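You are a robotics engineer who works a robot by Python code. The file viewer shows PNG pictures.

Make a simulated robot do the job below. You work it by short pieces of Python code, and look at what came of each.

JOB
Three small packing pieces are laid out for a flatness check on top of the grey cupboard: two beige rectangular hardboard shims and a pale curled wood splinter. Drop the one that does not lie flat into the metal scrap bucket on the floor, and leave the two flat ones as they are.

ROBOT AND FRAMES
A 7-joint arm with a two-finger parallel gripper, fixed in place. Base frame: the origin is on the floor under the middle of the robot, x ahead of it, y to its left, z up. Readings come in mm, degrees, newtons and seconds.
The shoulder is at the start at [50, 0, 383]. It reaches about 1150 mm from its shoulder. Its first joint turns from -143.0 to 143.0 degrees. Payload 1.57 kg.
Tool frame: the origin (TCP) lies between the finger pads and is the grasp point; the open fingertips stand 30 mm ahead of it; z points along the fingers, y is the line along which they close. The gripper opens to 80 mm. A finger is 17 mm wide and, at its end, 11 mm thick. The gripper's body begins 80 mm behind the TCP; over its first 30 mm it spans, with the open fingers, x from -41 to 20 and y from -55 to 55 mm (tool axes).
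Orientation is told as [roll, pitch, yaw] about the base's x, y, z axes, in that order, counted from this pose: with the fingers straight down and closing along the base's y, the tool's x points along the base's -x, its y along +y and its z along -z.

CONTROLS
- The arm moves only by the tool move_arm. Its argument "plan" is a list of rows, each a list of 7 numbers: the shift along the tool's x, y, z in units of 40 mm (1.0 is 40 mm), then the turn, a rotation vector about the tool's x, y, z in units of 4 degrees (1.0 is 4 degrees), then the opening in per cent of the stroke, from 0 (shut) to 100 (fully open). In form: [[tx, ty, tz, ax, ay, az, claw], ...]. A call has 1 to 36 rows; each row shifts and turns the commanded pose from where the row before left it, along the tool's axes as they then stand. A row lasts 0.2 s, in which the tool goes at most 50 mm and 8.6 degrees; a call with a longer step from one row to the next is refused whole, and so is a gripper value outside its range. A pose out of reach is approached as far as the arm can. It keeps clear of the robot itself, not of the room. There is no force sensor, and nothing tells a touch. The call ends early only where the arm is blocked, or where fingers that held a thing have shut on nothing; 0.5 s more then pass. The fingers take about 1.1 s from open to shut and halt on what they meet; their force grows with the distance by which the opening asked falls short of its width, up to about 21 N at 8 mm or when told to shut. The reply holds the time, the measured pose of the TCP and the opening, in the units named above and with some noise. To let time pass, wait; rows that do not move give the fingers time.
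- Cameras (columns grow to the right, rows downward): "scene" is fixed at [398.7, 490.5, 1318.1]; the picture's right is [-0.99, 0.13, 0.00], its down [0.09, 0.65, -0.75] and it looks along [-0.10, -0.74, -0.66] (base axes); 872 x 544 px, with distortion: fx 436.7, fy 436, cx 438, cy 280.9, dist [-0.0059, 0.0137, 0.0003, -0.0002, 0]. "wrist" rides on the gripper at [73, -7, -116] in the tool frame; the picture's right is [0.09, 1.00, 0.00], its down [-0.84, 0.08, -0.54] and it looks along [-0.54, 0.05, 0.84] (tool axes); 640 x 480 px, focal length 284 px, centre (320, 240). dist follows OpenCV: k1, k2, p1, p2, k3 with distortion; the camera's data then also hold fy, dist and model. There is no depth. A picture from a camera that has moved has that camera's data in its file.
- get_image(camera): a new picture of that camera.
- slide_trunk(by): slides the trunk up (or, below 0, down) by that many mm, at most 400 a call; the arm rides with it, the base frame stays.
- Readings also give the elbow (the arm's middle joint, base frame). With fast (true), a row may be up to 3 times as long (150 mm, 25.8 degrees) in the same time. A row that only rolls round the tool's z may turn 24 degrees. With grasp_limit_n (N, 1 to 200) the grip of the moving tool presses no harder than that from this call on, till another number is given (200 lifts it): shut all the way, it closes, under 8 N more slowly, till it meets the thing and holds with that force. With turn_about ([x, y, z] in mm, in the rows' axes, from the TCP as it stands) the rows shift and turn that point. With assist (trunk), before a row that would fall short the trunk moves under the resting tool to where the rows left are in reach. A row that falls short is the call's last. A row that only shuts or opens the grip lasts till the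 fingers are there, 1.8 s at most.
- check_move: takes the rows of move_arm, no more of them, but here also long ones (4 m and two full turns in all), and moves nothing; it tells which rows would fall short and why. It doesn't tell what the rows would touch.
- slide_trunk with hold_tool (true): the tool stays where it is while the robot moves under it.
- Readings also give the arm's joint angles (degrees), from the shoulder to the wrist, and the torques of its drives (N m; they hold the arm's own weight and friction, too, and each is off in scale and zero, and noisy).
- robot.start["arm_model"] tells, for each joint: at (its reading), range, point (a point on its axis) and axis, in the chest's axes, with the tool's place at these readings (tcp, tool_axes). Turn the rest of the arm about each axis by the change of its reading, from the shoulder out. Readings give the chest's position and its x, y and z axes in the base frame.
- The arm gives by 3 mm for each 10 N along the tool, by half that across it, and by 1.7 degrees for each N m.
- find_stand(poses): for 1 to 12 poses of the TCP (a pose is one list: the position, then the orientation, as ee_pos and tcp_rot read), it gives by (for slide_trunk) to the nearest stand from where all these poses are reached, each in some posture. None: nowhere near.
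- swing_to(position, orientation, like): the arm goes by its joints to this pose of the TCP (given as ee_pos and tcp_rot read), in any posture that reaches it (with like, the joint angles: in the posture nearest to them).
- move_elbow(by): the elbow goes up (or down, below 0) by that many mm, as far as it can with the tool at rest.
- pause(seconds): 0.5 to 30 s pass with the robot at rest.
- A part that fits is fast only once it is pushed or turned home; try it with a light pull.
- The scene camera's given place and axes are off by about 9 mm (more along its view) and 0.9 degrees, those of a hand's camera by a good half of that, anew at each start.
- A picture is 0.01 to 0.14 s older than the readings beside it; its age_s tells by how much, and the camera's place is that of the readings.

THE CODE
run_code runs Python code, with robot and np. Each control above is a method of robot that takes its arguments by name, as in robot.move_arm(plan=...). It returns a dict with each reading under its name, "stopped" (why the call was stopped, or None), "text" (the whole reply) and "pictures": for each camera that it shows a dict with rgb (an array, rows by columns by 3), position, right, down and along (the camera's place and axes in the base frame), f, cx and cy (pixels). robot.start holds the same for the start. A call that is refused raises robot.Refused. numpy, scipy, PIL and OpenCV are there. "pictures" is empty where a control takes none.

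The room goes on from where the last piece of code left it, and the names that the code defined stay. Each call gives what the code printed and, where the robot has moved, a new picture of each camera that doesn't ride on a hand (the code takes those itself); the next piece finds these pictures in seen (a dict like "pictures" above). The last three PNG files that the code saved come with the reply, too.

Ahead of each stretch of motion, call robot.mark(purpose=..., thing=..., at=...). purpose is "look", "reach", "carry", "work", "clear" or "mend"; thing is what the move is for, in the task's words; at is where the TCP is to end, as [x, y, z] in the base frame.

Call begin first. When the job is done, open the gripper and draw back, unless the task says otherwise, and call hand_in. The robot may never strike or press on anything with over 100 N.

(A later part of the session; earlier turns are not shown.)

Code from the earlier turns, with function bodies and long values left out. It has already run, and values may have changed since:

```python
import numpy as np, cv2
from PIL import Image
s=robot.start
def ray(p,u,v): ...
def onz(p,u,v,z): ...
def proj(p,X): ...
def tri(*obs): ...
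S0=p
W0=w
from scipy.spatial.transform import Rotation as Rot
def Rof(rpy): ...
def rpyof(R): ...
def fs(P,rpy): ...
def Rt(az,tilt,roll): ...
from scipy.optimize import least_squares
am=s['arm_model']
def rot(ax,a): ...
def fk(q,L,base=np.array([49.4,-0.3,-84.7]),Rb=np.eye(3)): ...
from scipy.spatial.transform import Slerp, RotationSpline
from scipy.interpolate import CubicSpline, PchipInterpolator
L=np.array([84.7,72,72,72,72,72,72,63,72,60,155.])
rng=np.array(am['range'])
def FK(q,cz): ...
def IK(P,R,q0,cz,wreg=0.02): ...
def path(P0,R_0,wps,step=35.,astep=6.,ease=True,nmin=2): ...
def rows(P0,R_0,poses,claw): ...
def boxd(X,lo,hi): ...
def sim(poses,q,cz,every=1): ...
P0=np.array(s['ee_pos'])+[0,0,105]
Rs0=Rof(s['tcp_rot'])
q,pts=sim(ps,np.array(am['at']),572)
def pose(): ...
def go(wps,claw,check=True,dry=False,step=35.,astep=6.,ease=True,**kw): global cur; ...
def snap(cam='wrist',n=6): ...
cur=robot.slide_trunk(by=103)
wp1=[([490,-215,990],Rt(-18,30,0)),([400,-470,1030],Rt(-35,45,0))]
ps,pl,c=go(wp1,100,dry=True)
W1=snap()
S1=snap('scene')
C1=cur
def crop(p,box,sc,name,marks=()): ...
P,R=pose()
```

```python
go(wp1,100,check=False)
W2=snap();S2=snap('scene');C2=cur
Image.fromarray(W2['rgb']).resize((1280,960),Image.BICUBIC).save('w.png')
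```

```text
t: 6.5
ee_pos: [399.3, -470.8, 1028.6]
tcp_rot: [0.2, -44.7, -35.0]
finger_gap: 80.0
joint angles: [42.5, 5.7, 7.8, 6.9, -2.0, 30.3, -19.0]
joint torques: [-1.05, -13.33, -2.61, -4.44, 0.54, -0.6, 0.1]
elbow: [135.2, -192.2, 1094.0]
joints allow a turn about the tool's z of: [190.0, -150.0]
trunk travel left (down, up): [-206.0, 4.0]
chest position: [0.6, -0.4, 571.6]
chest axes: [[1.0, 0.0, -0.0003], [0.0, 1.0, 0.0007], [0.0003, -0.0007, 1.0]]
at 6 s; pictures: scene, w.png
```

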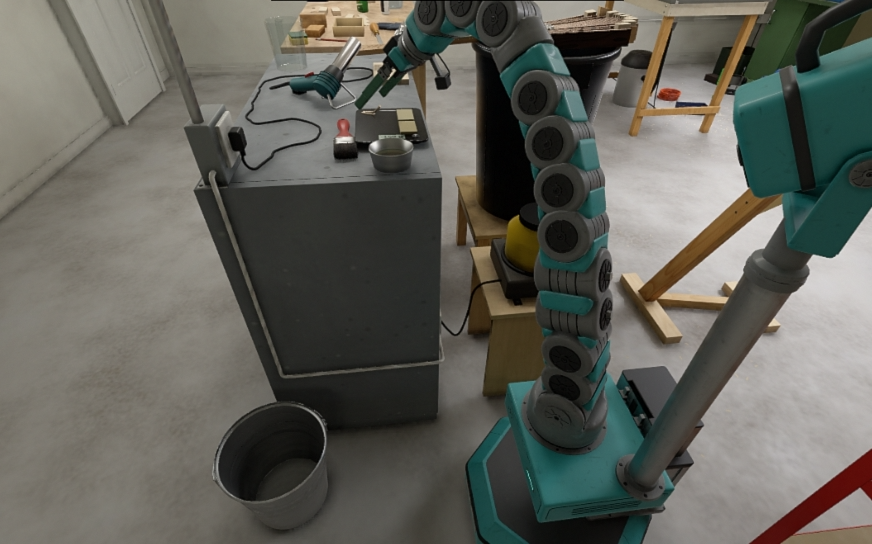

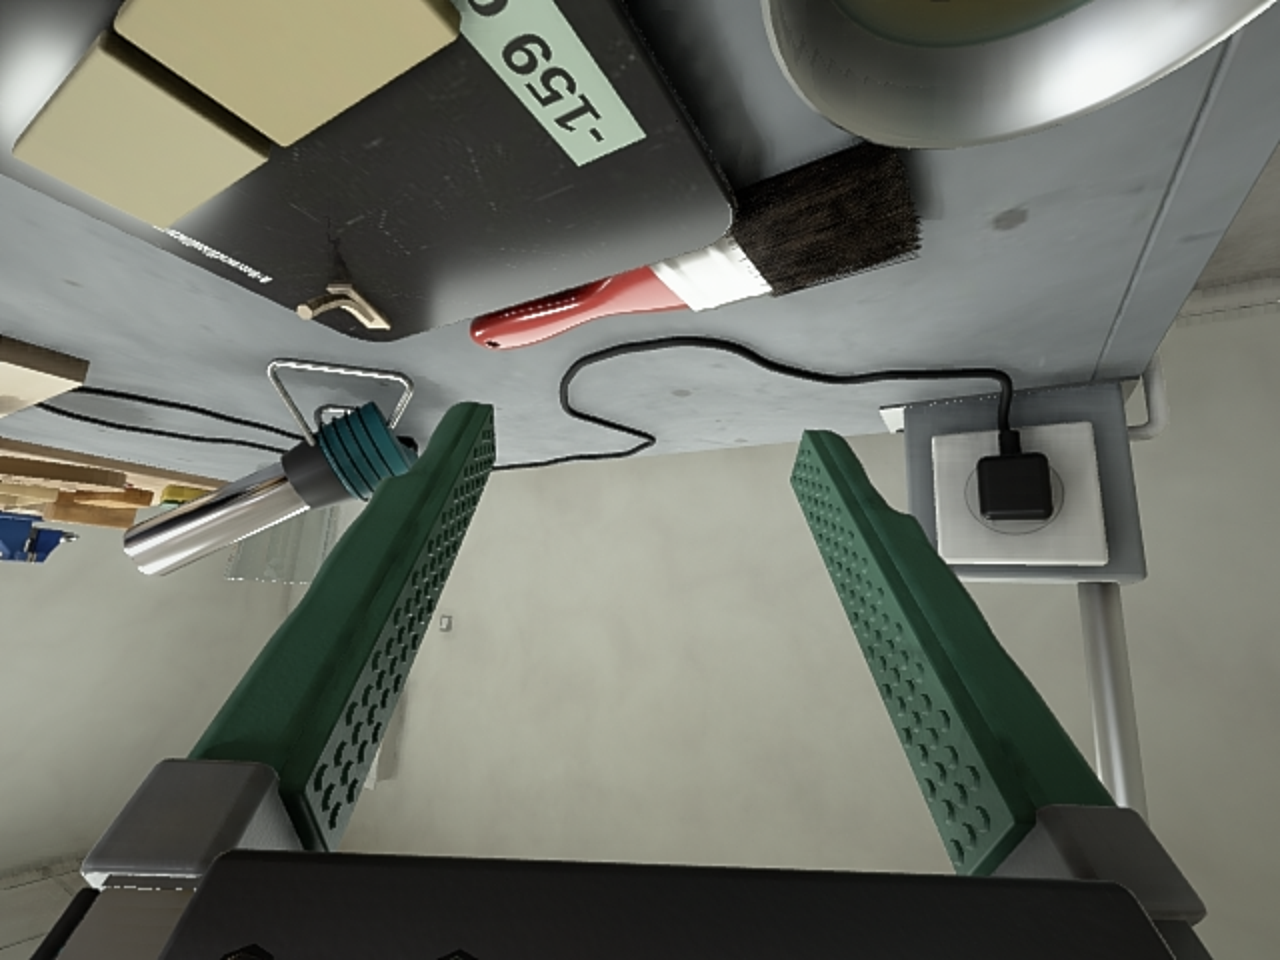

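```python
crop(W2,(135,120,215,180),14,'w.png')
P,R=pose()
tips=[P+R@[sx*8.5,sg*yy,30] for sg in (1,-1) for sx in (1,-1) for yy in (40,51)]
crop(S2,(340,60,460,150),10,'z.png',tips+[P+R@[73,-7,-116]])
crop(W2,(200,180,440,270),5,'f.png',tips)
for t_ in tips: print(proj(S2,t_),proj(W2,t_))
```

```text
[361.4 101.4] [388.8 204.5]
[358.3 103.1] [408.  206.2]
[355.9  94.6] [382.4 230.4]
[352.8  96.2] [400.6 231.8]
[382.5  90.2] [245.1 192. ]
[385.2  88.7] [224.8 190.3]
[377.3  83.7] [246.6 219.2]
[380.1  82.3] [227.4 217.6]
at 6 s; pictures: w.png, z.png, f.png
```

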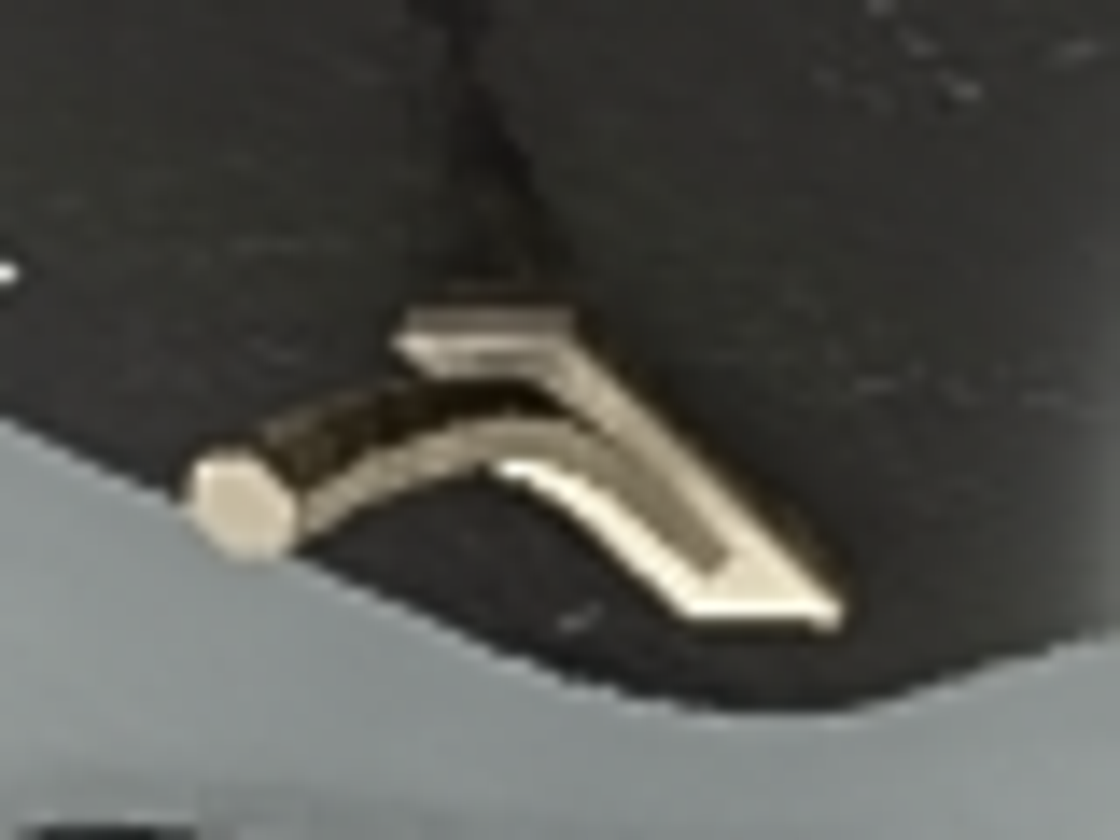

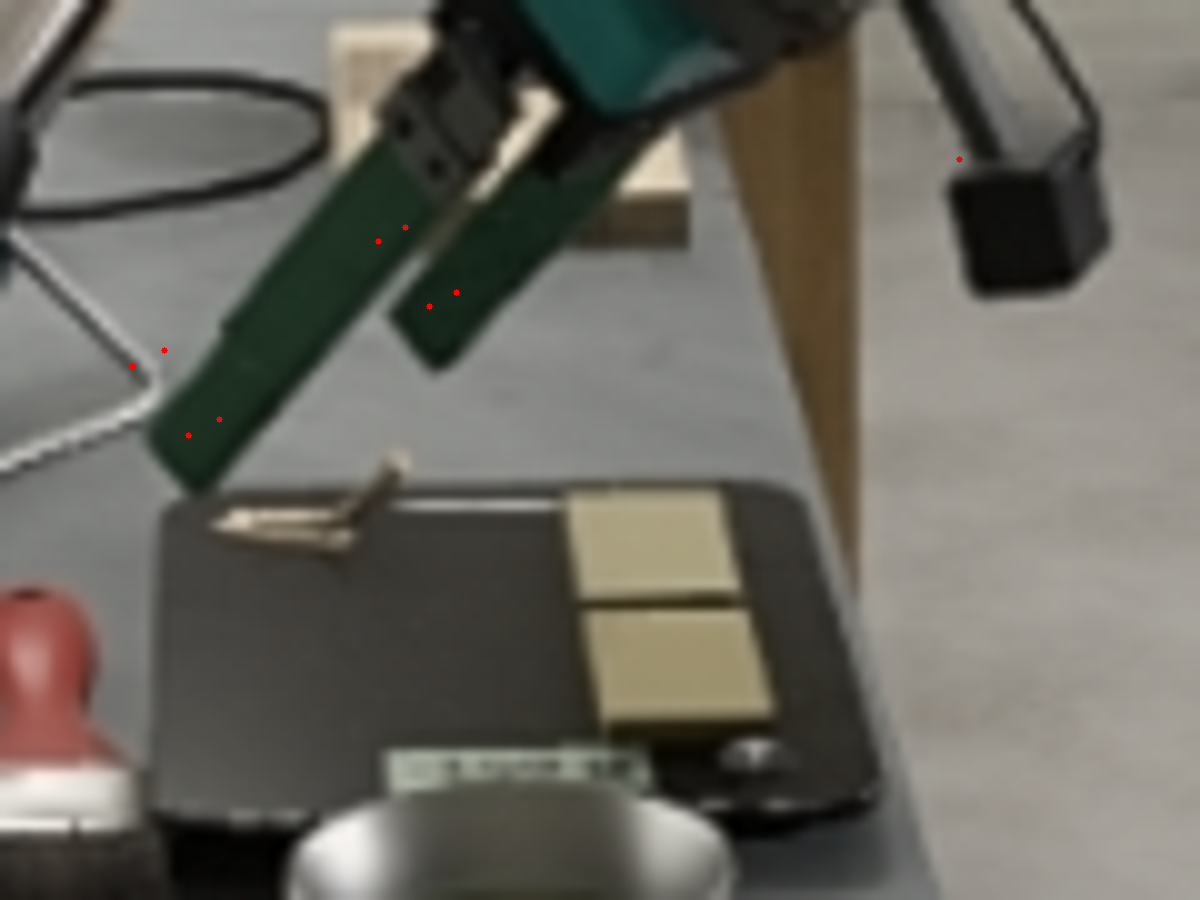

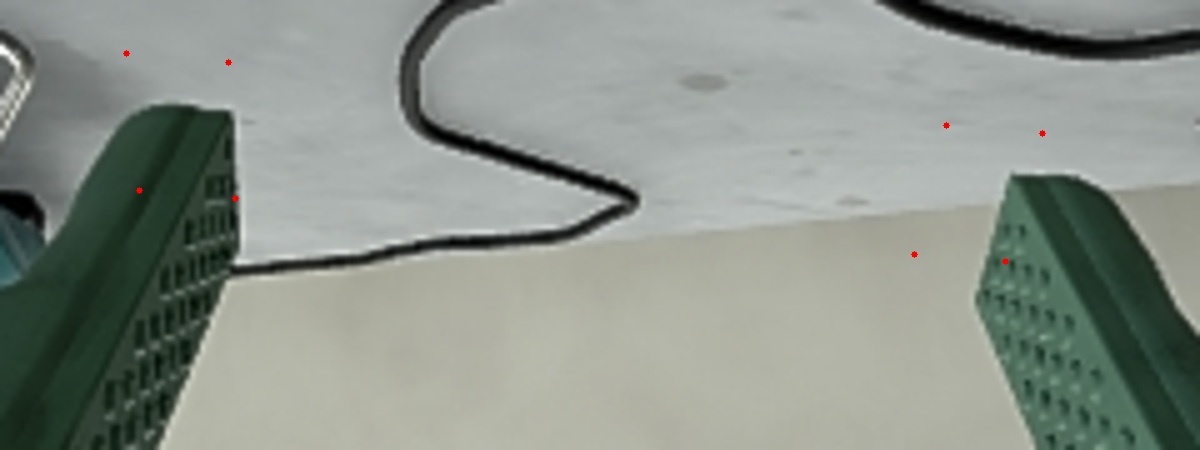

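```python
def gcrop(p,box,sc,name,st=10,marks=(),px=(),gam=1.):
    a=np.array(Image.fromarray(p['rgb']).crop(box).resize(((box[2]-box[0])*sc,(box[3]-box[1])*sc),Image.BICUBIC))
    a=(255*(a/255.)**gam).astype(np.uint8)
    for u in range(-(-box[0]//st)*st,box[2],st):
        x=int((u+.5-box[0])*sc);cv2.line(a,(x,0),(x,8),(255,255,0),1);cv2.putText(a,str(u),(x-12,22),0,.4,(255,255,0),1)
    for v in range(-(-box[1]//st)*st,box[3],st):
        y=int((v+.5-box[1])*sc);cv2.line(a,(0,y),(8,y),(255,255,0),1);cv2.putText(a,str(v),(10,y+4),0,.4,(255,255,0),1)
    for u,v in [proj(p,X) for X in marks]+list(px):
        cv2.circle(a,(int((u+.5-box[0])*sc),int((v+.5-box[1])*sc)),3,(255,0,0),-1)
    Image.fromarray(a).save(name)
gcrop(S2,(325,85,435,175),11,'z.png')
gcrop(W2,(0,0,400,200),4,'w.png',20)
gcrop(S2,(180,30,370,200),6,'f.png')
```

```text
at 6 s; pictures: z.png, w.png, f.png
```

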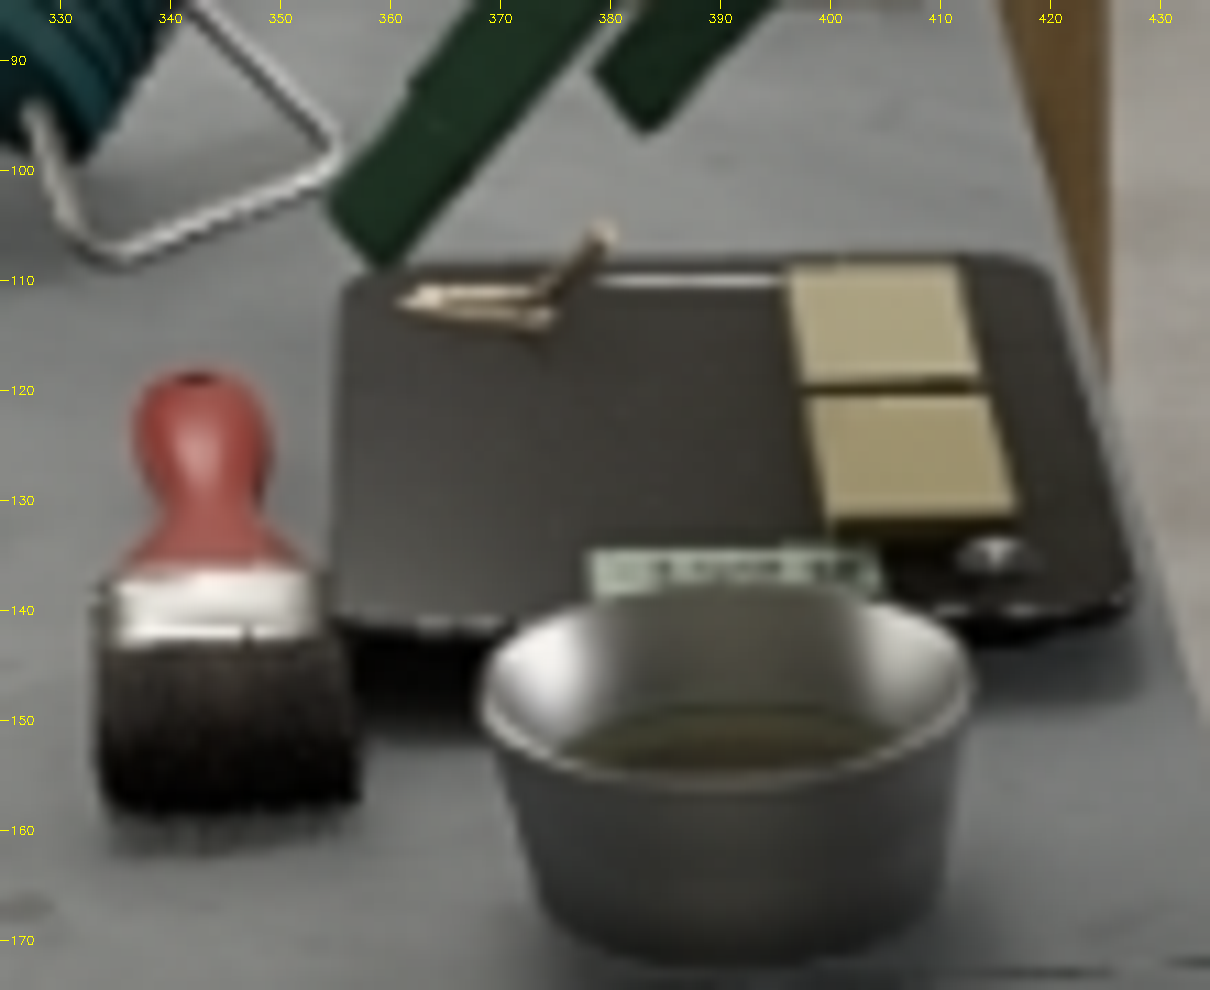

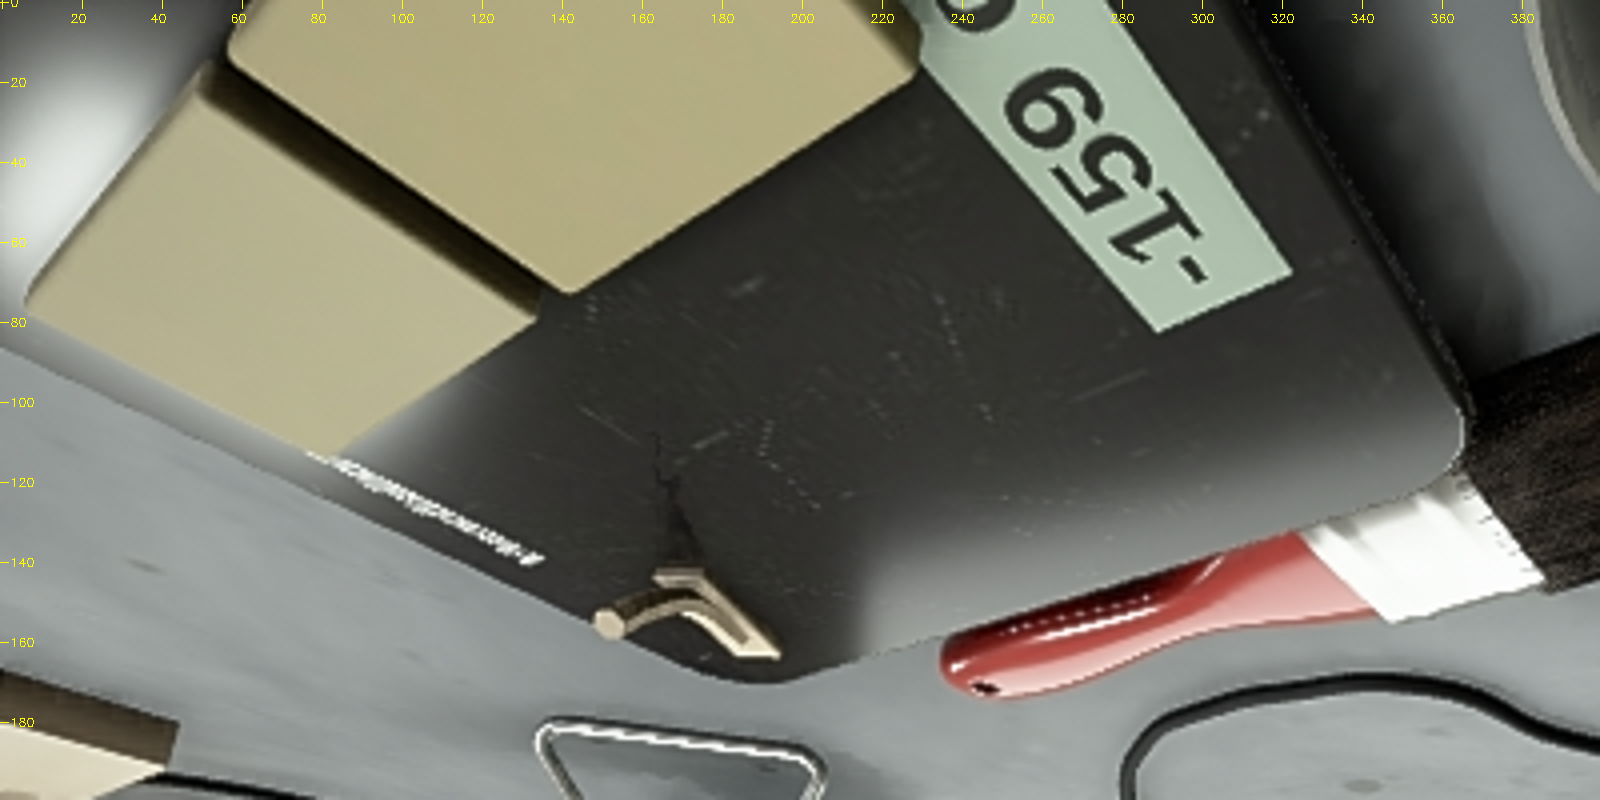

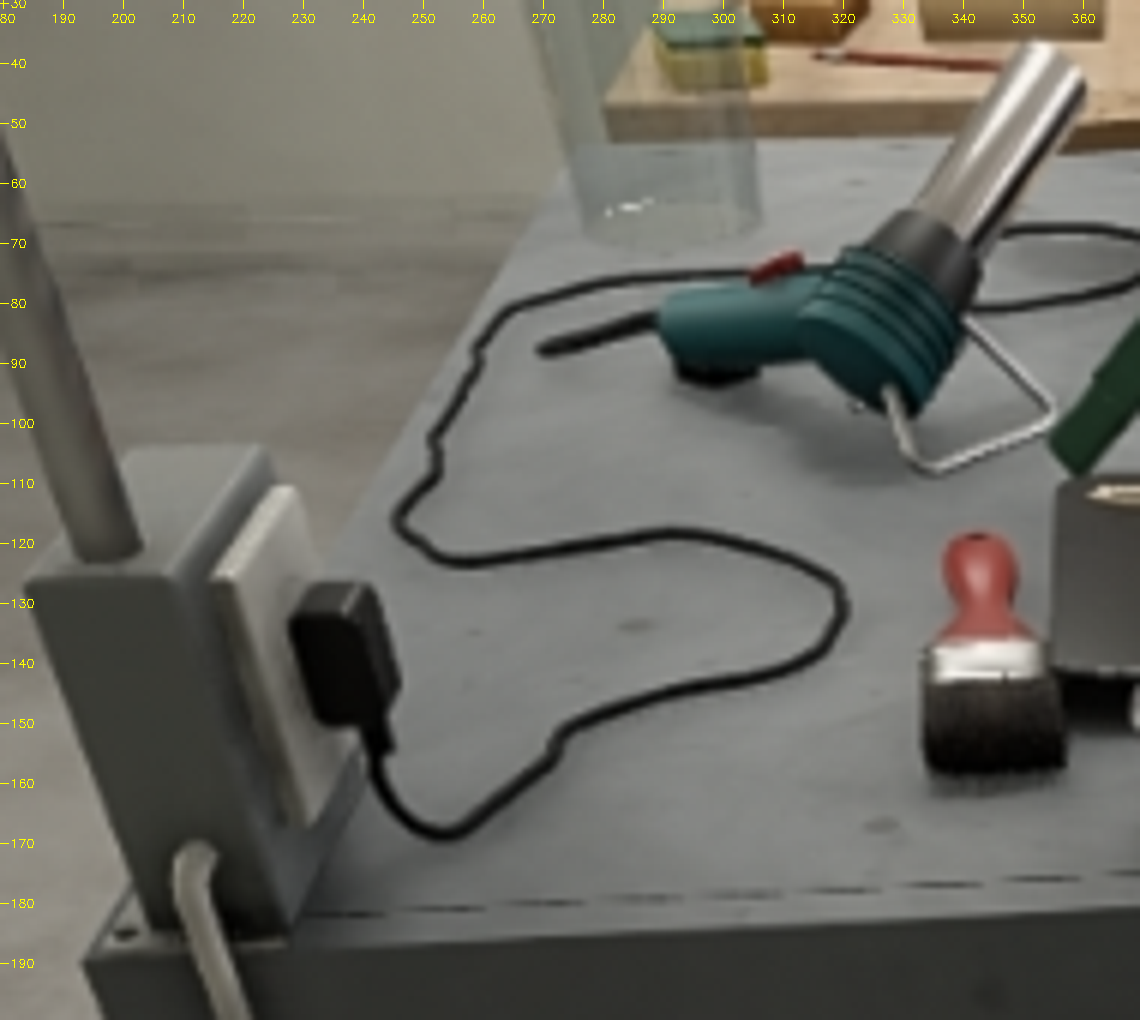

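```python
def tp(c): return np.array(c['ee_pos']),Rof(c['tcp_rot'])
def camR(p): 
    M=np.array([p['right'],p['down'],p['along']]).T
    U,_,V=np.linalg.svd(M);return U@V
P,R=tp(C2);Tc=R.T@(W2['position']-P);Rc=R.T@camR(W2);print(Tc)
P_,R_=tp(C1);print(R_.T@(W1['position']-P_))
def toolof(W):
    R=camR(W)@Rc.T;return W['position']-R@Tc,R
views={'S':S2,'W0':W0,'W1':W1,'W2':W2}
F={'disp':{'S':(377.9,134.5),'W2':(288.8,82.8)},
'a1':{'S':(396,108.6),'W2':(80.7,115)},'a2':{'S':(411.6,108.3),'W2':(4.5,75.7)},'a3':{'S':(397.3,119.4),'W2':(134.5,79.5)},'a4':{'S':(413.7,118.8),'W2':(48.7,22.7)},
'b1':{'S':(397.7,120.6),'W2':(142,74)},'b2':{'S':(414.2,120.3),'W2':(55,13.7)},'b3':{'S':(399.8,131.6),'W2':(230,18.2)},
'hole':{'S':(342.5,118.9),'W2':(246,171.5)},'tip':{'S':(379.2,106),'W2':(152,155)},'farL':{'S':(360.7,112),'W2':(194.5,163.7)},
'spot1':{'S':(326.3,167),'W2':(504.5,108.5)},'spot2':{'S':(285.2,133.8),'W2':(340.1,196.1)},
'so1':{'S':(218.2,125.8),'W2':(553.5,281)},'so2':{'S':(228.3,110.7),'W2':(469.5,281)},'so3':{'S':(230.8,166.5),'W2':(545.5,210.5)},
'bx1':{'S':(373.5,79.5),'W2':(41.5,191.5)},'bx2':{'S':(373.8,84.8),'W2':(44.2,180)},
'cab':{'S':(282,376),'W0':(178,203),'W1':(197,183.5)}}
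tipS=[('W2',[-8.5,50,29],(354,103.4)),('W2',[8.5,48,30],(358.9,109.2)),('W2',[-8.5,-40,30],(378.1,90.9)),('W2',[8.5,-40,30],(383,96.8)),
('W1',[-8.5,49,30],(304.5,334.2)),('W1',[8.5,49,30],(315.2,333.5)),('W1',[8.5,-40,30],(319.2,294.2))]
tipW=[([8.5,-40,30],(246.2,201.9)),([-8.5,-40,30],(247.5,230)),([8.5,40,30],(402.1,214.6)),([-8.5,40,30],(395,239.5))]
def corr(p,x,scene):
    d=x[:6] if scene else x[6:12]
    M=camR(p);o=dict(p);o['position']=p['position']+M@d[:3]
    M=M@Rot.from_rotvec(np.radians(d[3:])).as_matrix()
    o['right'],o['down'],o['along']=M.T;return o
def BA(verbose=True,wt=1.):
    names=list(F)
    X0=np.concatenate([tri(*[(views[k],*v) for k,v in F[n].items()])[0] for n in names])
    def res(x):
        V={k:corr(v,x,k=='S') for k,v in views.items()};r=[]
        X=dict(zip(names,x[12:].reshape(-1,3)))
        for n in names:
            for k,uv in F[n].items(): r+=list((proj(V[k],X[n])-uv)/(0.5 if k=='S' else 1.0))
        for k,t_,uv in tipS:
            P,R=toolof(views[k]);r+=list((proj(V['S'],P+R@t_)-uv)/0.7)
        P,R=toolof(W2)
        for t_,uv in tipW: r+=list(wt*(proj(V['W2'],P+R@t_)-uv)/1.2)
        zs=np.array([X[n][2] for n in('a1','a2','a3','a4','b1','b2','b3')]);r+=list((zs-zs.mean())/.5)
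        r+=list(x[:6]/[7,7,14,.7,.7,.7])+list(x[6:12]/[4,4,8,.4,.4,.4])
        return np.array(r)
    so=least_squares(res,np.r_[np.zeros(12),X0],loss='soft_l1');x=so.x
    X=dict(zip(names,x[12:].reshape(-1,3)))
    with np.printoptions(precision=2): print('corr',x[:6],x[6:12],'rms',np.sqrt(np.mean(so.fun**2)),np.abs(so.fun).max())
    if verbose:
        for n in names: print(n,X[n])
        print(so.fun)
    return x,X
xc,X=BA()
V2=corr(W2,xc,False);VS=corr(S2,xc,True)
zt=X['disp'][2]
for nm,(a,b) in {'nearL bottom':(572,312),'nearR bottom':(410,312),'nearL top':(565,340),'nearR top':(395,342),'farL':(842,612),'rib far':(690,612)}.items():
    uv=(135+a/14-.5,120+b/14-.5);print(nm,onz(V2,*uv,zt),onz(V2,*uv,zt+2.5))
```

```text
[  74.6   -4.8 -114.9]
[  72.5   -5.3 -115.3]
corr [ 1.5   1.69 -0.58  0.88  0.05 -0.34] [-3.89 -6.73 12.35 -0.08 -0.02  0.39] rms 0.4658832500329126 1.6823419949849836
disp [ 406.7 -507.2  919.4]
a1 [ 355.9 -659.1  925. ]
a2 [ 316.2 -655.2  925.1]
a3 [ 356.6 -584.3  925. ]
a4 [ 317.  -583.1  925. ]
b1 [ 356.4 -575.5  925. ]
b2 [ 316.8 -574.3  925. ]
b3 [ 357.7 -502.9  925.2]
hole [ 493.  -632.3  913.9]
tip [ 398.6 -637.2  940.7]
farL [ 446.9 -655.2  921.4]
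spot1 [ 520.1 -393.4  899.4]
spot2 [ 631.1 -588.7  899.2]
so1 [ 695.9 -352.6 1010.9]
so2 [ 696.6 -434.7 1010.7]
so3 [ 697.  -352.3  929.8]
bx1 [ 409.8 -954.5  916.2]
bx2 [ 410.5 -960.8  897.9]
cab [ 727.8 -312.1  322.8]
[ 0.1  0.1  0.   0.1  0.2  0.1  0.   0.2 -0.1  0.5 -0.1  0.1  0.4 -0.4
  0.1  0.1 -0.1 -0.2  0.  -0.1  0.2 -0.2  0.1  0.  -0.3 -0.6  0.  -0.2
 -1.5  0.6 -0.2 -0.2  0.   0.1 -0.   0.1  0.   0.  -0.   0.   0.   0.
 -0.   0.   0.1  0.1 -0.   0.1  0.   0.1 -0.   0.1  0.   0.1 -0.   0.1
 -0.  -0.5  0.2 -0.7  0.2  0.5 -0.1  0.8  0.  -0.3  0.1 -0.2 -0.   0.3
 -0.1  0.3 -0.2 -0.2  0.3 -0.6 -0.1  0.3 -0.2 -1.5  1.1  0.1 -0.3 -0.3
 -0.1  0.5 -0.5  0.   0.  -0.4  0.8  1.6  0.  -0.5  0.3  0.1 -0.1 -0.9
 -0.4  1.2 -0.   0.1 -0.2 -0.  -0.1 -0.1  0.3  0.2  0.2 -0.   1.3  0.1
 -0.5 -1.  -1.7  1.5 -0.2 -0.1  1. ]
nearL bottom [ 415.3 -637.8  919.4] [ 412.9 -633.4  921.9]
nearR bottom [ 410.6 -647.5  919.4] [ 408.3 -642.9  921.9]
nearL top [ 417.1 -641.4  919.4] [ 414.7 -636.9  921.9]
nearR top [ 412.3 -652.   919.4] [ 410.  -647.2  921.9]
farL [ 448.6 -658.   919.4] [ 445.7 -653.2  921.9]
rib far [ 443.7 -668.6  919.4] [ 440.8 -663.5  921.9]
at 6 s; pictures: none, as the robot has not moved
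```

```python
def grasp(low,az,tl):
    R=Rt(az,tl,0);return np.array(low)-R@[8.5,0,30],R
for tl in (45,48,50,53,56):
    G,RG=grasp([413,-642,924],-29,tl)
    pre=G-RG[:,2]*40+[0,0,8]
    print(tl,G,pre)
    ps,pl,c=go([(pre,RG),(G,RG),(G+[-10,15,50],RG)],40,dry=True)
    print(IK(G,RG,np.array(cur['joint angles']),571.6),IK(pre,RG,np.array(cur['joint angles']),571.6))
G,RG=grasp([413,-642,924],-29,52);pre=G-RG[:,2]*40+[0,0,8]
q,e=IK(pre,RG,np.array(cur['joint angles']),571.6);print(FK(q,571.6)[2])
print('stool legs',onz(VS,461,245,0),onz(VS,578,280,0))
for y in (-700,-800,-900,-1000,-1100):
    o=[]
    for px in [(472,44),(622,48),(560,60),(400,45)]:
        a,d=ray(VS,*px);o.append(a+d*(y-a[1])/d[1])
    print(np.array(o).round().tolist())
```

```text
45 [ 399.7 -634.6  951.2] [ 375.  -620.9  987.5]
check: would fall short: row 4, 5, 9, 10 (row 4: joint 6 at its end (1 is at the shoulder); short by 11.0 mm and 0.0 degrees; no clear posture reaches the last pose from here; it does with the tool turned by [-9.0, 5.0, -11.0] degrees about the base axes; with assist the robot looks for a place from which the rows are in reach)
(array([ 70. ,  17.8,   2.1,  -4.2,  28.9,  35.3, -27.4]), np.float64(3.9074832130144586)) (array([ 71.9,  16.7,   2.2,  -4.2,  30.3,  36.2, -27.1]), np.float64(11.703425832936645))
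48 [ 398.5 -633.9  950.4] [ 372.5 -619.5  985.2]
check: would fall short: row 9, 10 (row 9: the arm can't take that pose from this posture; short by 11.0 mm and 0.0 degrees; no clear posture reaches the last pose from here; it does with the tool turned by [-9.0, 5.0, -11.0] degrees about the base axes; with assist the robot looks for a place from which the rows are in reach)
(array([ 59.8,  15.1,   7.1,  -0.1,  21.6,  32.2, -34.5]), np.float64(0.03905433543576324)) (array([ 71.8,  16.5,   2.7,  -3.8,  31.6,  35.6, -28.1]), np.float64(0.6963178966405222))
50 [ 397.7 -633.5  949.8] [ 370.9 -618.7  983.5]
check: would fall short: row 10 (row 10: the arm can't take that pose from this posture; short by 10.0 mm and 0.0 degrees; no clear posture reaches the last pose from here; it does with the tool turned by [-8.0, 5.0, -12.0] degrees about the base axes; with assist the robot looks for a place from which the rows are in reach)
(array([ 54.9,  13.8,   9.7,   1.8,  17.9,  30.3, -37.5]), np.float64(0.019946342932721118)) (array([ 60.2,  13.9,   8. ,   0.1,  21.9,  32.8, -35.2]), np.float64(0.03678588982100366))
53 [ 396.5 -632.9  948.8] [ 368.6 -617.4  980.9]
check: every row is in reach
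(array([ 49.5,  12.3,  12.7,   3.8,  13.9,  28. , -40.4]), np.float64(0.008861276821594743)) (array([ 52.4,  11.8,  11.9,   2.8,  15.3,  30. , -39.4]), np.float64(0.013521787533093573))
56 [ 395.4 -632.2  947.8] [ 366.4 -616.2  978.2]
check: every row is in reach
(array([ 45.4,  10.9,  15.3,   5.4,  10.7,  25.9, -42.8]), np.float64(0.004566607708866984)) (array([ 47.2,  10.1,  14.9,   4.8,  10.6,  27.6, -41.9]), np.float64(0.005429818845596639))
[[  50.     0.   486.9]
 [  50.     0.   571.6]
 [  59.   -12.6  641.9]
 [  76.5  -37.3  707.2]
 [ 101.7  -72.8  764.5]
 [ 115.6 -115.6  820.8]
 [ 117.4 -164.   874.1]
 [ 120.5 -214.   925.8]
 [ 124.8 -265.6  975.8]
 [ 130.3 -318.8 1024. ]
 [ 136.9 -373.4 1070.5]
 [ 142.7 -421.2 1111.2]
 [ 174.  -483.4 1129.4]
 [ 221.2 -535.6 1114.1]
 [ 262.5 -558.6 1077.2]
 [ 369.3 -617.8  981.8]]
stool legs [   38.7 -1309.5     0. ] [-457.9 -967.1    0. ]
[[157.0, -700.0, 1062.0], [-243.0, -700.0, 1044.0], [-80.0, -700.0, 1020.0], [336.0, -700.0, 1064.0]]
[[136.0, -800.0, 1041.0], [-297.0, -800.0, 1021.0], [-120.0, -800.0, 995.0], [331.0, -800.0, 1043.0]]
[[116.0, -900.0, 1020.0], [-350.0, -900.0, 998.0], [-160.0, -900.0, 970.0], [326.0, -900.0, 1022.0]]
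[[96.0, -1000.0, 998.0], [-404.0, -1000.0, 975.0], [-200.0, -1000.0, 945.0], [321.0, -1000.0, 1000.0]]
[[76.0, -1100.0, 977.0], [-458.0, -1100.0, 952.0], [-240.0, -1100.0, 920.0], [316.0, -1100.0, 979.0]]
at 6 s; pictures: scene
```

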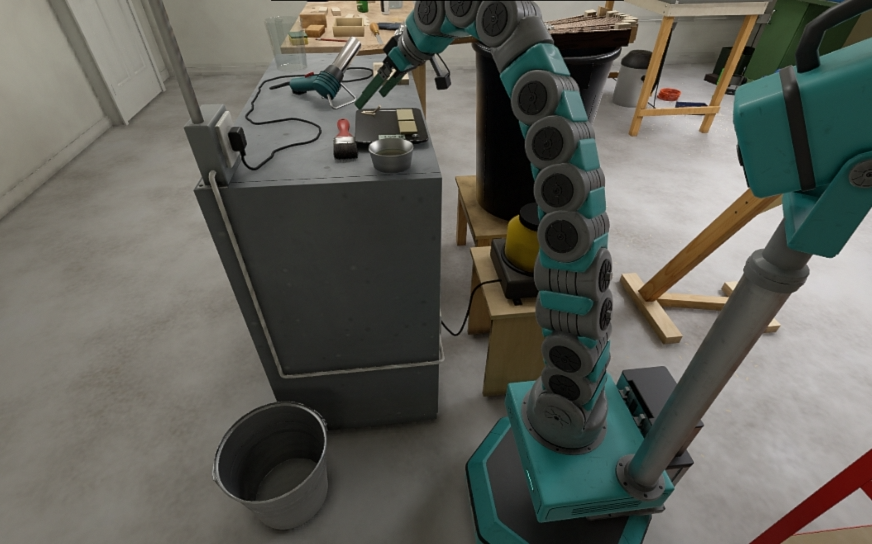

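```python
G,RG=grasp([413,-642,924],-29,53);pre=G-RG[:,2]*38+[0,0,8]
robot.mark(purpose='reach',thing='curled wood splinter',at=[float(v) for v in G])
go([(pre,RG)],(100,42),check=False,step=30)
W3=snap(n=10);S3=snap('scene');C3=cur
Image.fromarray(W3['rgb']).resize((1280,960),Image.BICUBIC).save('w.png')
V3=corr(W3,xc,False)
gcrop(V3,(250,100,400,250),7,'z.png',marks=[X['tip'],X['farL'],[414.7,-636.9,921.9],[410,-647.2,921.9]])
P,R=toolof(W3);g=cur['finger_gap']/2
gcrop(corr(S3,xc,True),(345,55,465,145),10,'f.png',marks=[P+R@[sx*8.5,sg*yy,30] for sg in (1,-1) for sx in (1,-1) for yy in (g,g+10)])
```

```text
t: 8.6
ee_pos: [368.5, -617.6, 980.4]
tcp_rot: [0.1, -53.4, -29.2]
finger_gap: 33.4
joint angles: [42.3, 12.1, 16.1, 0.7, 8.3, 31.3, -39.9]
joint torques: [0.04, -14.78, -4.38, -8.05, 0.95, 0.03, 0.03]
elbow: [136.7, -314.1, 1013.3]
joints allow a turn about the tool's z of: [210.0, -130.0]
trunk travel left (down, up): [-206.0, 4.0]
chest position: [-0.9, -1.6, 571.2]
chest axes: [[1.0, 0.0, -0.0003], [0.0, 1.0, 0.0017], [0.0003, -0.0017, 1.0]]
at 9 s; pictures: scene, w.png, z.png, f.png
```

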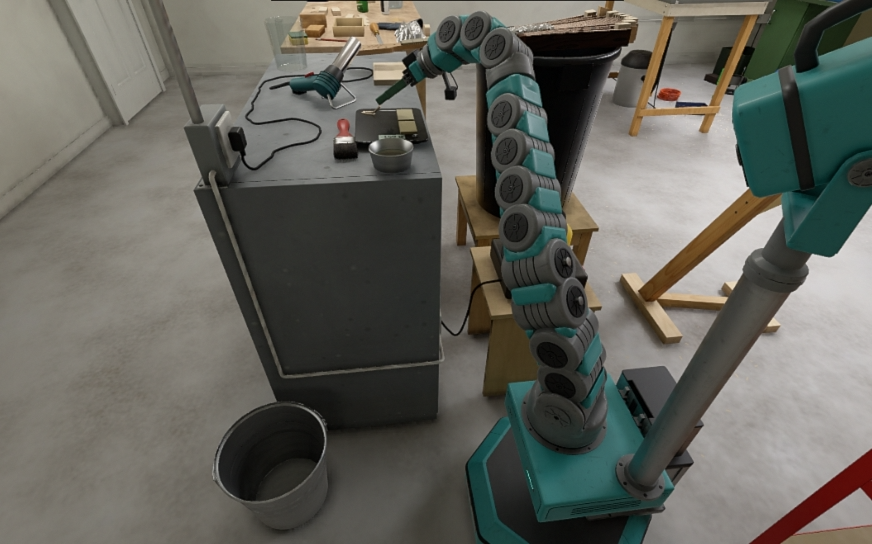

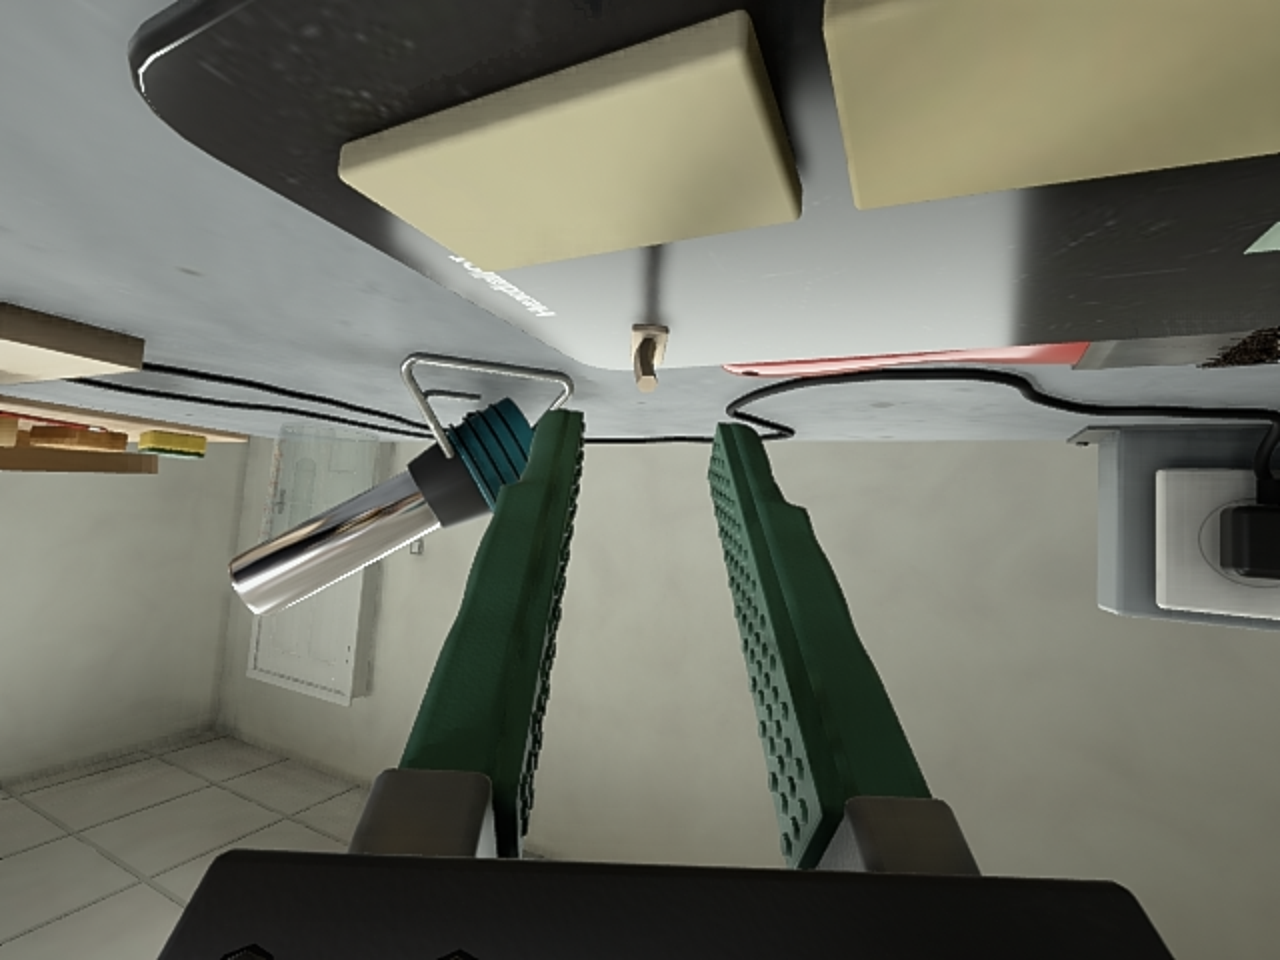

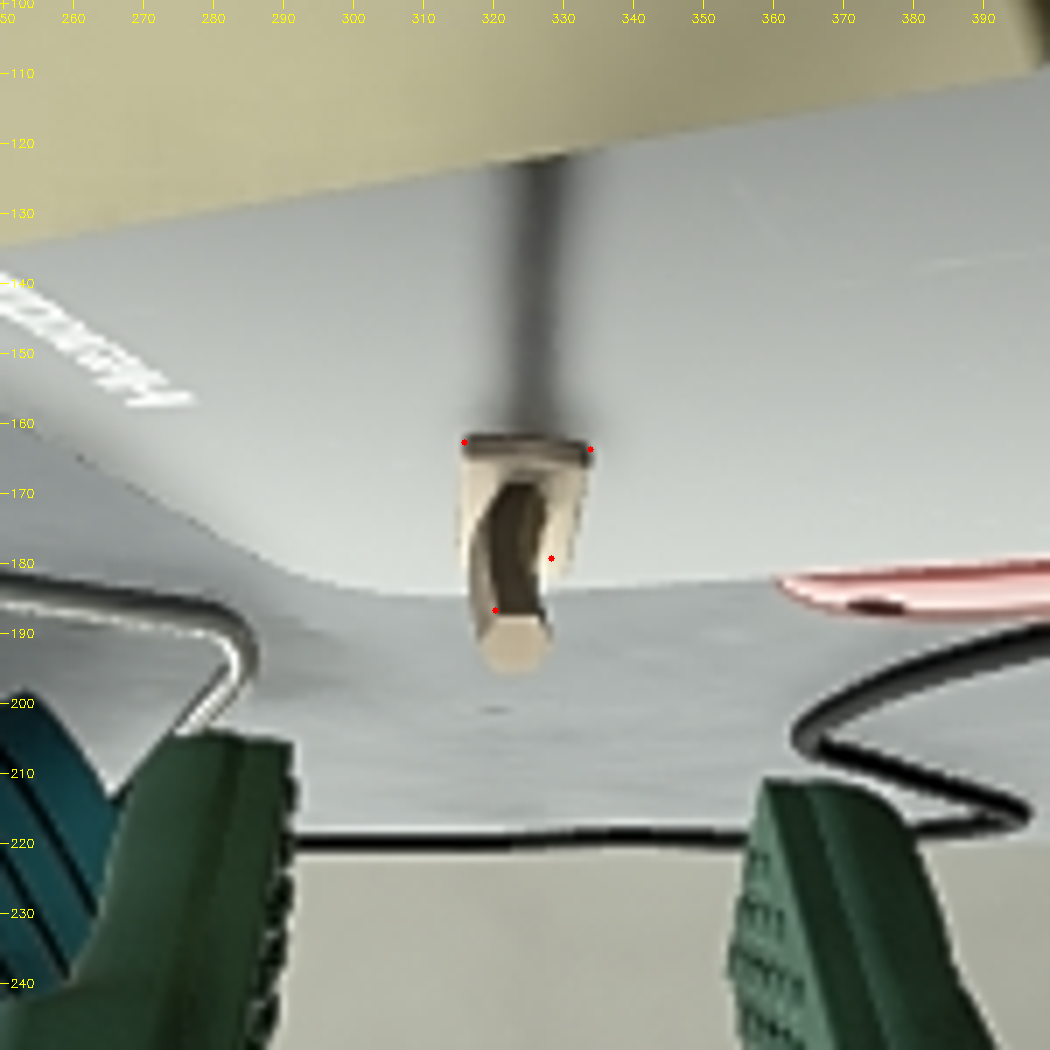

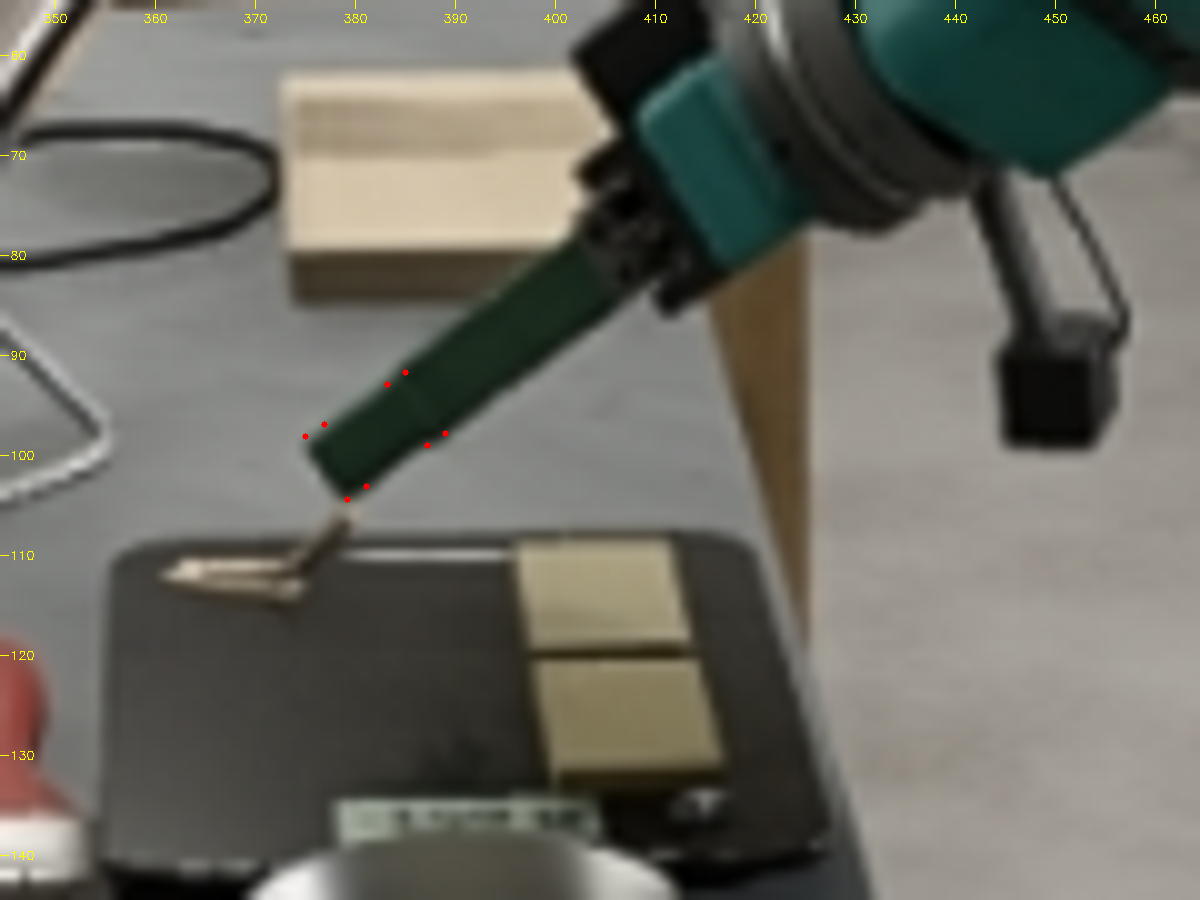

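```python
views['W3']=W3
for n,uv in {'tip':(323.2,191.5),'hole':(374.5,186.3),'disp':(621.5,126),'a1':(245.5,135.2),'a2':(168.5,88),'a3':(401,109),'b1':(428.5,104.3),'bx1':(70.5,184.2),'bx2':(71.5,169),'so2':(578,302.5),'spot2':(440,202),'farL':(330.3,182)}.items(): F[n]['W3']=uv
F['nL']={'W2':(135+567/14-.5,120+340/14-.5),'W3':(333.8,166.3)}
F['nR']={'W2':(135+395/14-.5,120+340/14-.5),'W3':(315.6,164.8)}
tipW=[([8.5,-41.1,30],(246.2,201.9)),([-8.5,-41.1,30],(247.5,230)),([8.5,41.1,30],(402.1,214.6)),([-8.5,41.1,30],(395,239.5)),([8.5,-17.8,30],(291,205.5)),([8.5,17.8,30],(358.6,210.8))]
tipS+= [('W3',[-8.5,26,29],(374.8,99.5)),('W3',[8.5,25,30],(379.3,104.6))]
for wt in (1,0.3):
    xc,X=BA(verbose=False,wt=wt)
    for n in ('disp','a1','tip','nL','nR','farL'): print(n,X[n])
    V3=corr(W3,xc,False)
    mid=V3['position']+149.3*(V3['along']+V3['right']*(324.8-320)/284.2+V3['down']*(208.2-240)/284.2)
    P,R=toolof(W3);print('low corner seen',mid,'model',P+R@[8.5,0,30],'tool',P,rpyof(R))
xc,X=BA(verbose=True)
```

```text
corr [ 0.71  5.69  1.48  1.13  0.08 -0.13] [-4.26 -7.26  9.67 -0.33  0.14  0.22] rms 0.5348920872973763 1.8534215438278678
disp [ 405.  -506.2  920.1]
a1 [ 354.6 -657.1  925.9]
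tip [ 396.5 -634.   943.5]
nL [ 413.5 -636.1  923.4]
nR [ 408.7 -646.6  923.2]
farL [ 444.8 -652.3  924. ]
low corner seen [ 386.5 -627.5  955.5] model [ 385.3 -626.8  955.6] tool [ 368.7 -617.6  980.3] [  0.3 -53.3 -29.3]
corr [ 0.59  6.27  2.3   1.19  0.07 -0.17] [-3.76 -6.67 10.55 -0.25  0.1   0.14] rms 0.5055751442719155 1.7009714712790875
disp [ 405.8 -506.4  920.4]
a1 [ 355.3 -656.9  926.4]
tip [ 397.1 -633.9  943.9]
nL [ 414.2 -636.   923.8]
nR [ 409.4 -646.5  923.6]
farL [ 445.4 -652.3  924.3]
low corner seen [ 387.5 -627.6  955.8] model [ 385.3 -626.8  955.6] tool [ 368.7 -617.6  980.3] [  0.3 -53.3 -29.3]
corr [ 0.71  5.69  1.48  1.13  0.08 -0.13] [-4.26 -7.26  9.67 -0.33  0.14  0.22] rms 0.5348920872973763 1.8534215438278678
disp [ 405.  -506.2  920.1]
a1 [ 354.6 -657.1  925.9]
a2 [ 315.1 -657.6  925.5]
a3 [ 355.3 -584.5  925.3]
a4 [ 315.5 -583.   925.5]
b1 [ 354.9 -575.   925.4]
b2 [ 315.2 -574.1  925.5]
b3 [ 355.9 -502.2  925.7]
hole [ 491.4 -631.   916. ]
tip [ 396.5 -634.   943.5]
farL [ 444.8 -652.3  924. ]
spot1 [ 518.7 -392.1  899.8]
spot2 [ 628.8 -586.2  901.9]
so1 [ 693.9 -350.2 1012. ]
so2 [ 694.7 -433.1 1012.4]
so3 [ 695.1 -350.2  931.2]
bx1 [ 407.8 -946.2  920.6]
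bx2 [ 408.1 -949.4  903.4]
cab [ 724.5 -306.5  335.1]
nL [ 413.5 -636.1  923.4]
nR [ 408.7 -646.6  923.2]
[ 0.6  0.2  0.2  0.1 -0.1  0.   0.1  0.7  1.  -0.7 -0.6  0.1 -0.5  0.2
 -0.6  1.1  0.2 -0.4  0.5 -0.2 -0.  -0.   0.1  0.3  0.1 -0.2  0.  -0.
  0.5  0.1  0.1 -0.4 -0.1  0.4 -0.  -0.6  0.1 -0.1 -0.8  0.6 -0.2 -0.1
 -0.1 -0.2 -0.2  0.5  0.2 -0.5  0.5 -0.6  0.2  0.7  0.1 -0.8  0.3 -0.2
  0.3  0.3 -0.1 -0.3  0.5  0.7 -0.   0.5  0.1 -0.1  0.2  0.6 -0.  -0.6
  0.1  0.3 -0.1  0.4 -0.2 -0.9 -0.5 -0.3  0.8 -0.8  0.2  0.8 -0.1  1.4
 -0.1 -0.1 -0.1 -0.3  0.1  0.1  0.   0.5 -0.   0.3 -0.1  0.1 -0.4 -0.3
  0.2 -0.5  0.1 -0.1 -0.1  0.3  0.1 -0.2 -0.1  0.2  0.1 -0.1 -1.  -1.3
  0.3  0.2 -1.2 -0.1 -0.9  0.7 -0.5 -0.1  0.1 -0.6  0.7  1.5  0.1 -1.9
 -0.4 -0.  -0.7 -0.4 -0.4 -0.3  0.4 -0.3 -0.   1.2 -0.1 -0.3  0.3 -0.1
  0.7 -0.1 -0.5 -0.1 -0.2 -0.1  0.3  0.1  0.8  0.1  1.6  0.1 -0.2 -1.1
 -1.8  1.2 -0.8  0.3  0.5]
at 9 s; pictures: none, as the robot has not moved
```

```python
G,RG=grasp([411.5,-641.6,925.3],-28,53)
robot.mark(purpose='reach',thing='curled wood splinter',at=[float(v) for v in G])
go([(G,RG)],42,step=16)
W4=snap(n=8);S4=snap('scene');C4=cur
V4=corr(W4,xc,False)
P,R=toolof(W4);print(P,G,P+R@[8.5,0,30])
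gcrop(V4,(260,160,390,290),8,'z.png',marks=[X[n] for n in('tip','farL','nL','nR')])
gcrop(corr(S4,xc,True),(345,65,465,155),10,'f.png')
```

```text
check: every row is in reach
t: 9.9
ee_pos: [396.3, -631.7, 950.2]
tcp_rot: [0.2, -53.2, -28.3]
finger_gap: 33.4
joint angles: [41.2, 13.0, 16.4, 1.1, 9.6, 30.1, -41.2]
joint torques: [-0.62, -17.74, -4.43, -6.14, 0.94, -0.36, 0.01]
elbow: [155.9, -325.6, 998.2]
joints allow a turn about the tool's z of: [210.0, -130.0]
trunk travel left (down, up): [-206.0, 4.0]
chest position: [-0.8, -1.6, 571.2]
chest axes: [[1.0, 0.0, -0.0005], [0.0, 1.0, 0.0017], [0.0005, -0.0017, 1.0]]
[ 395.9 -632.1  951.1] [ 394.9 -632.8  950.1] [ 412.6 -640.9  926.2]
at 10 s; pictures: scene, z.png, f.png
```

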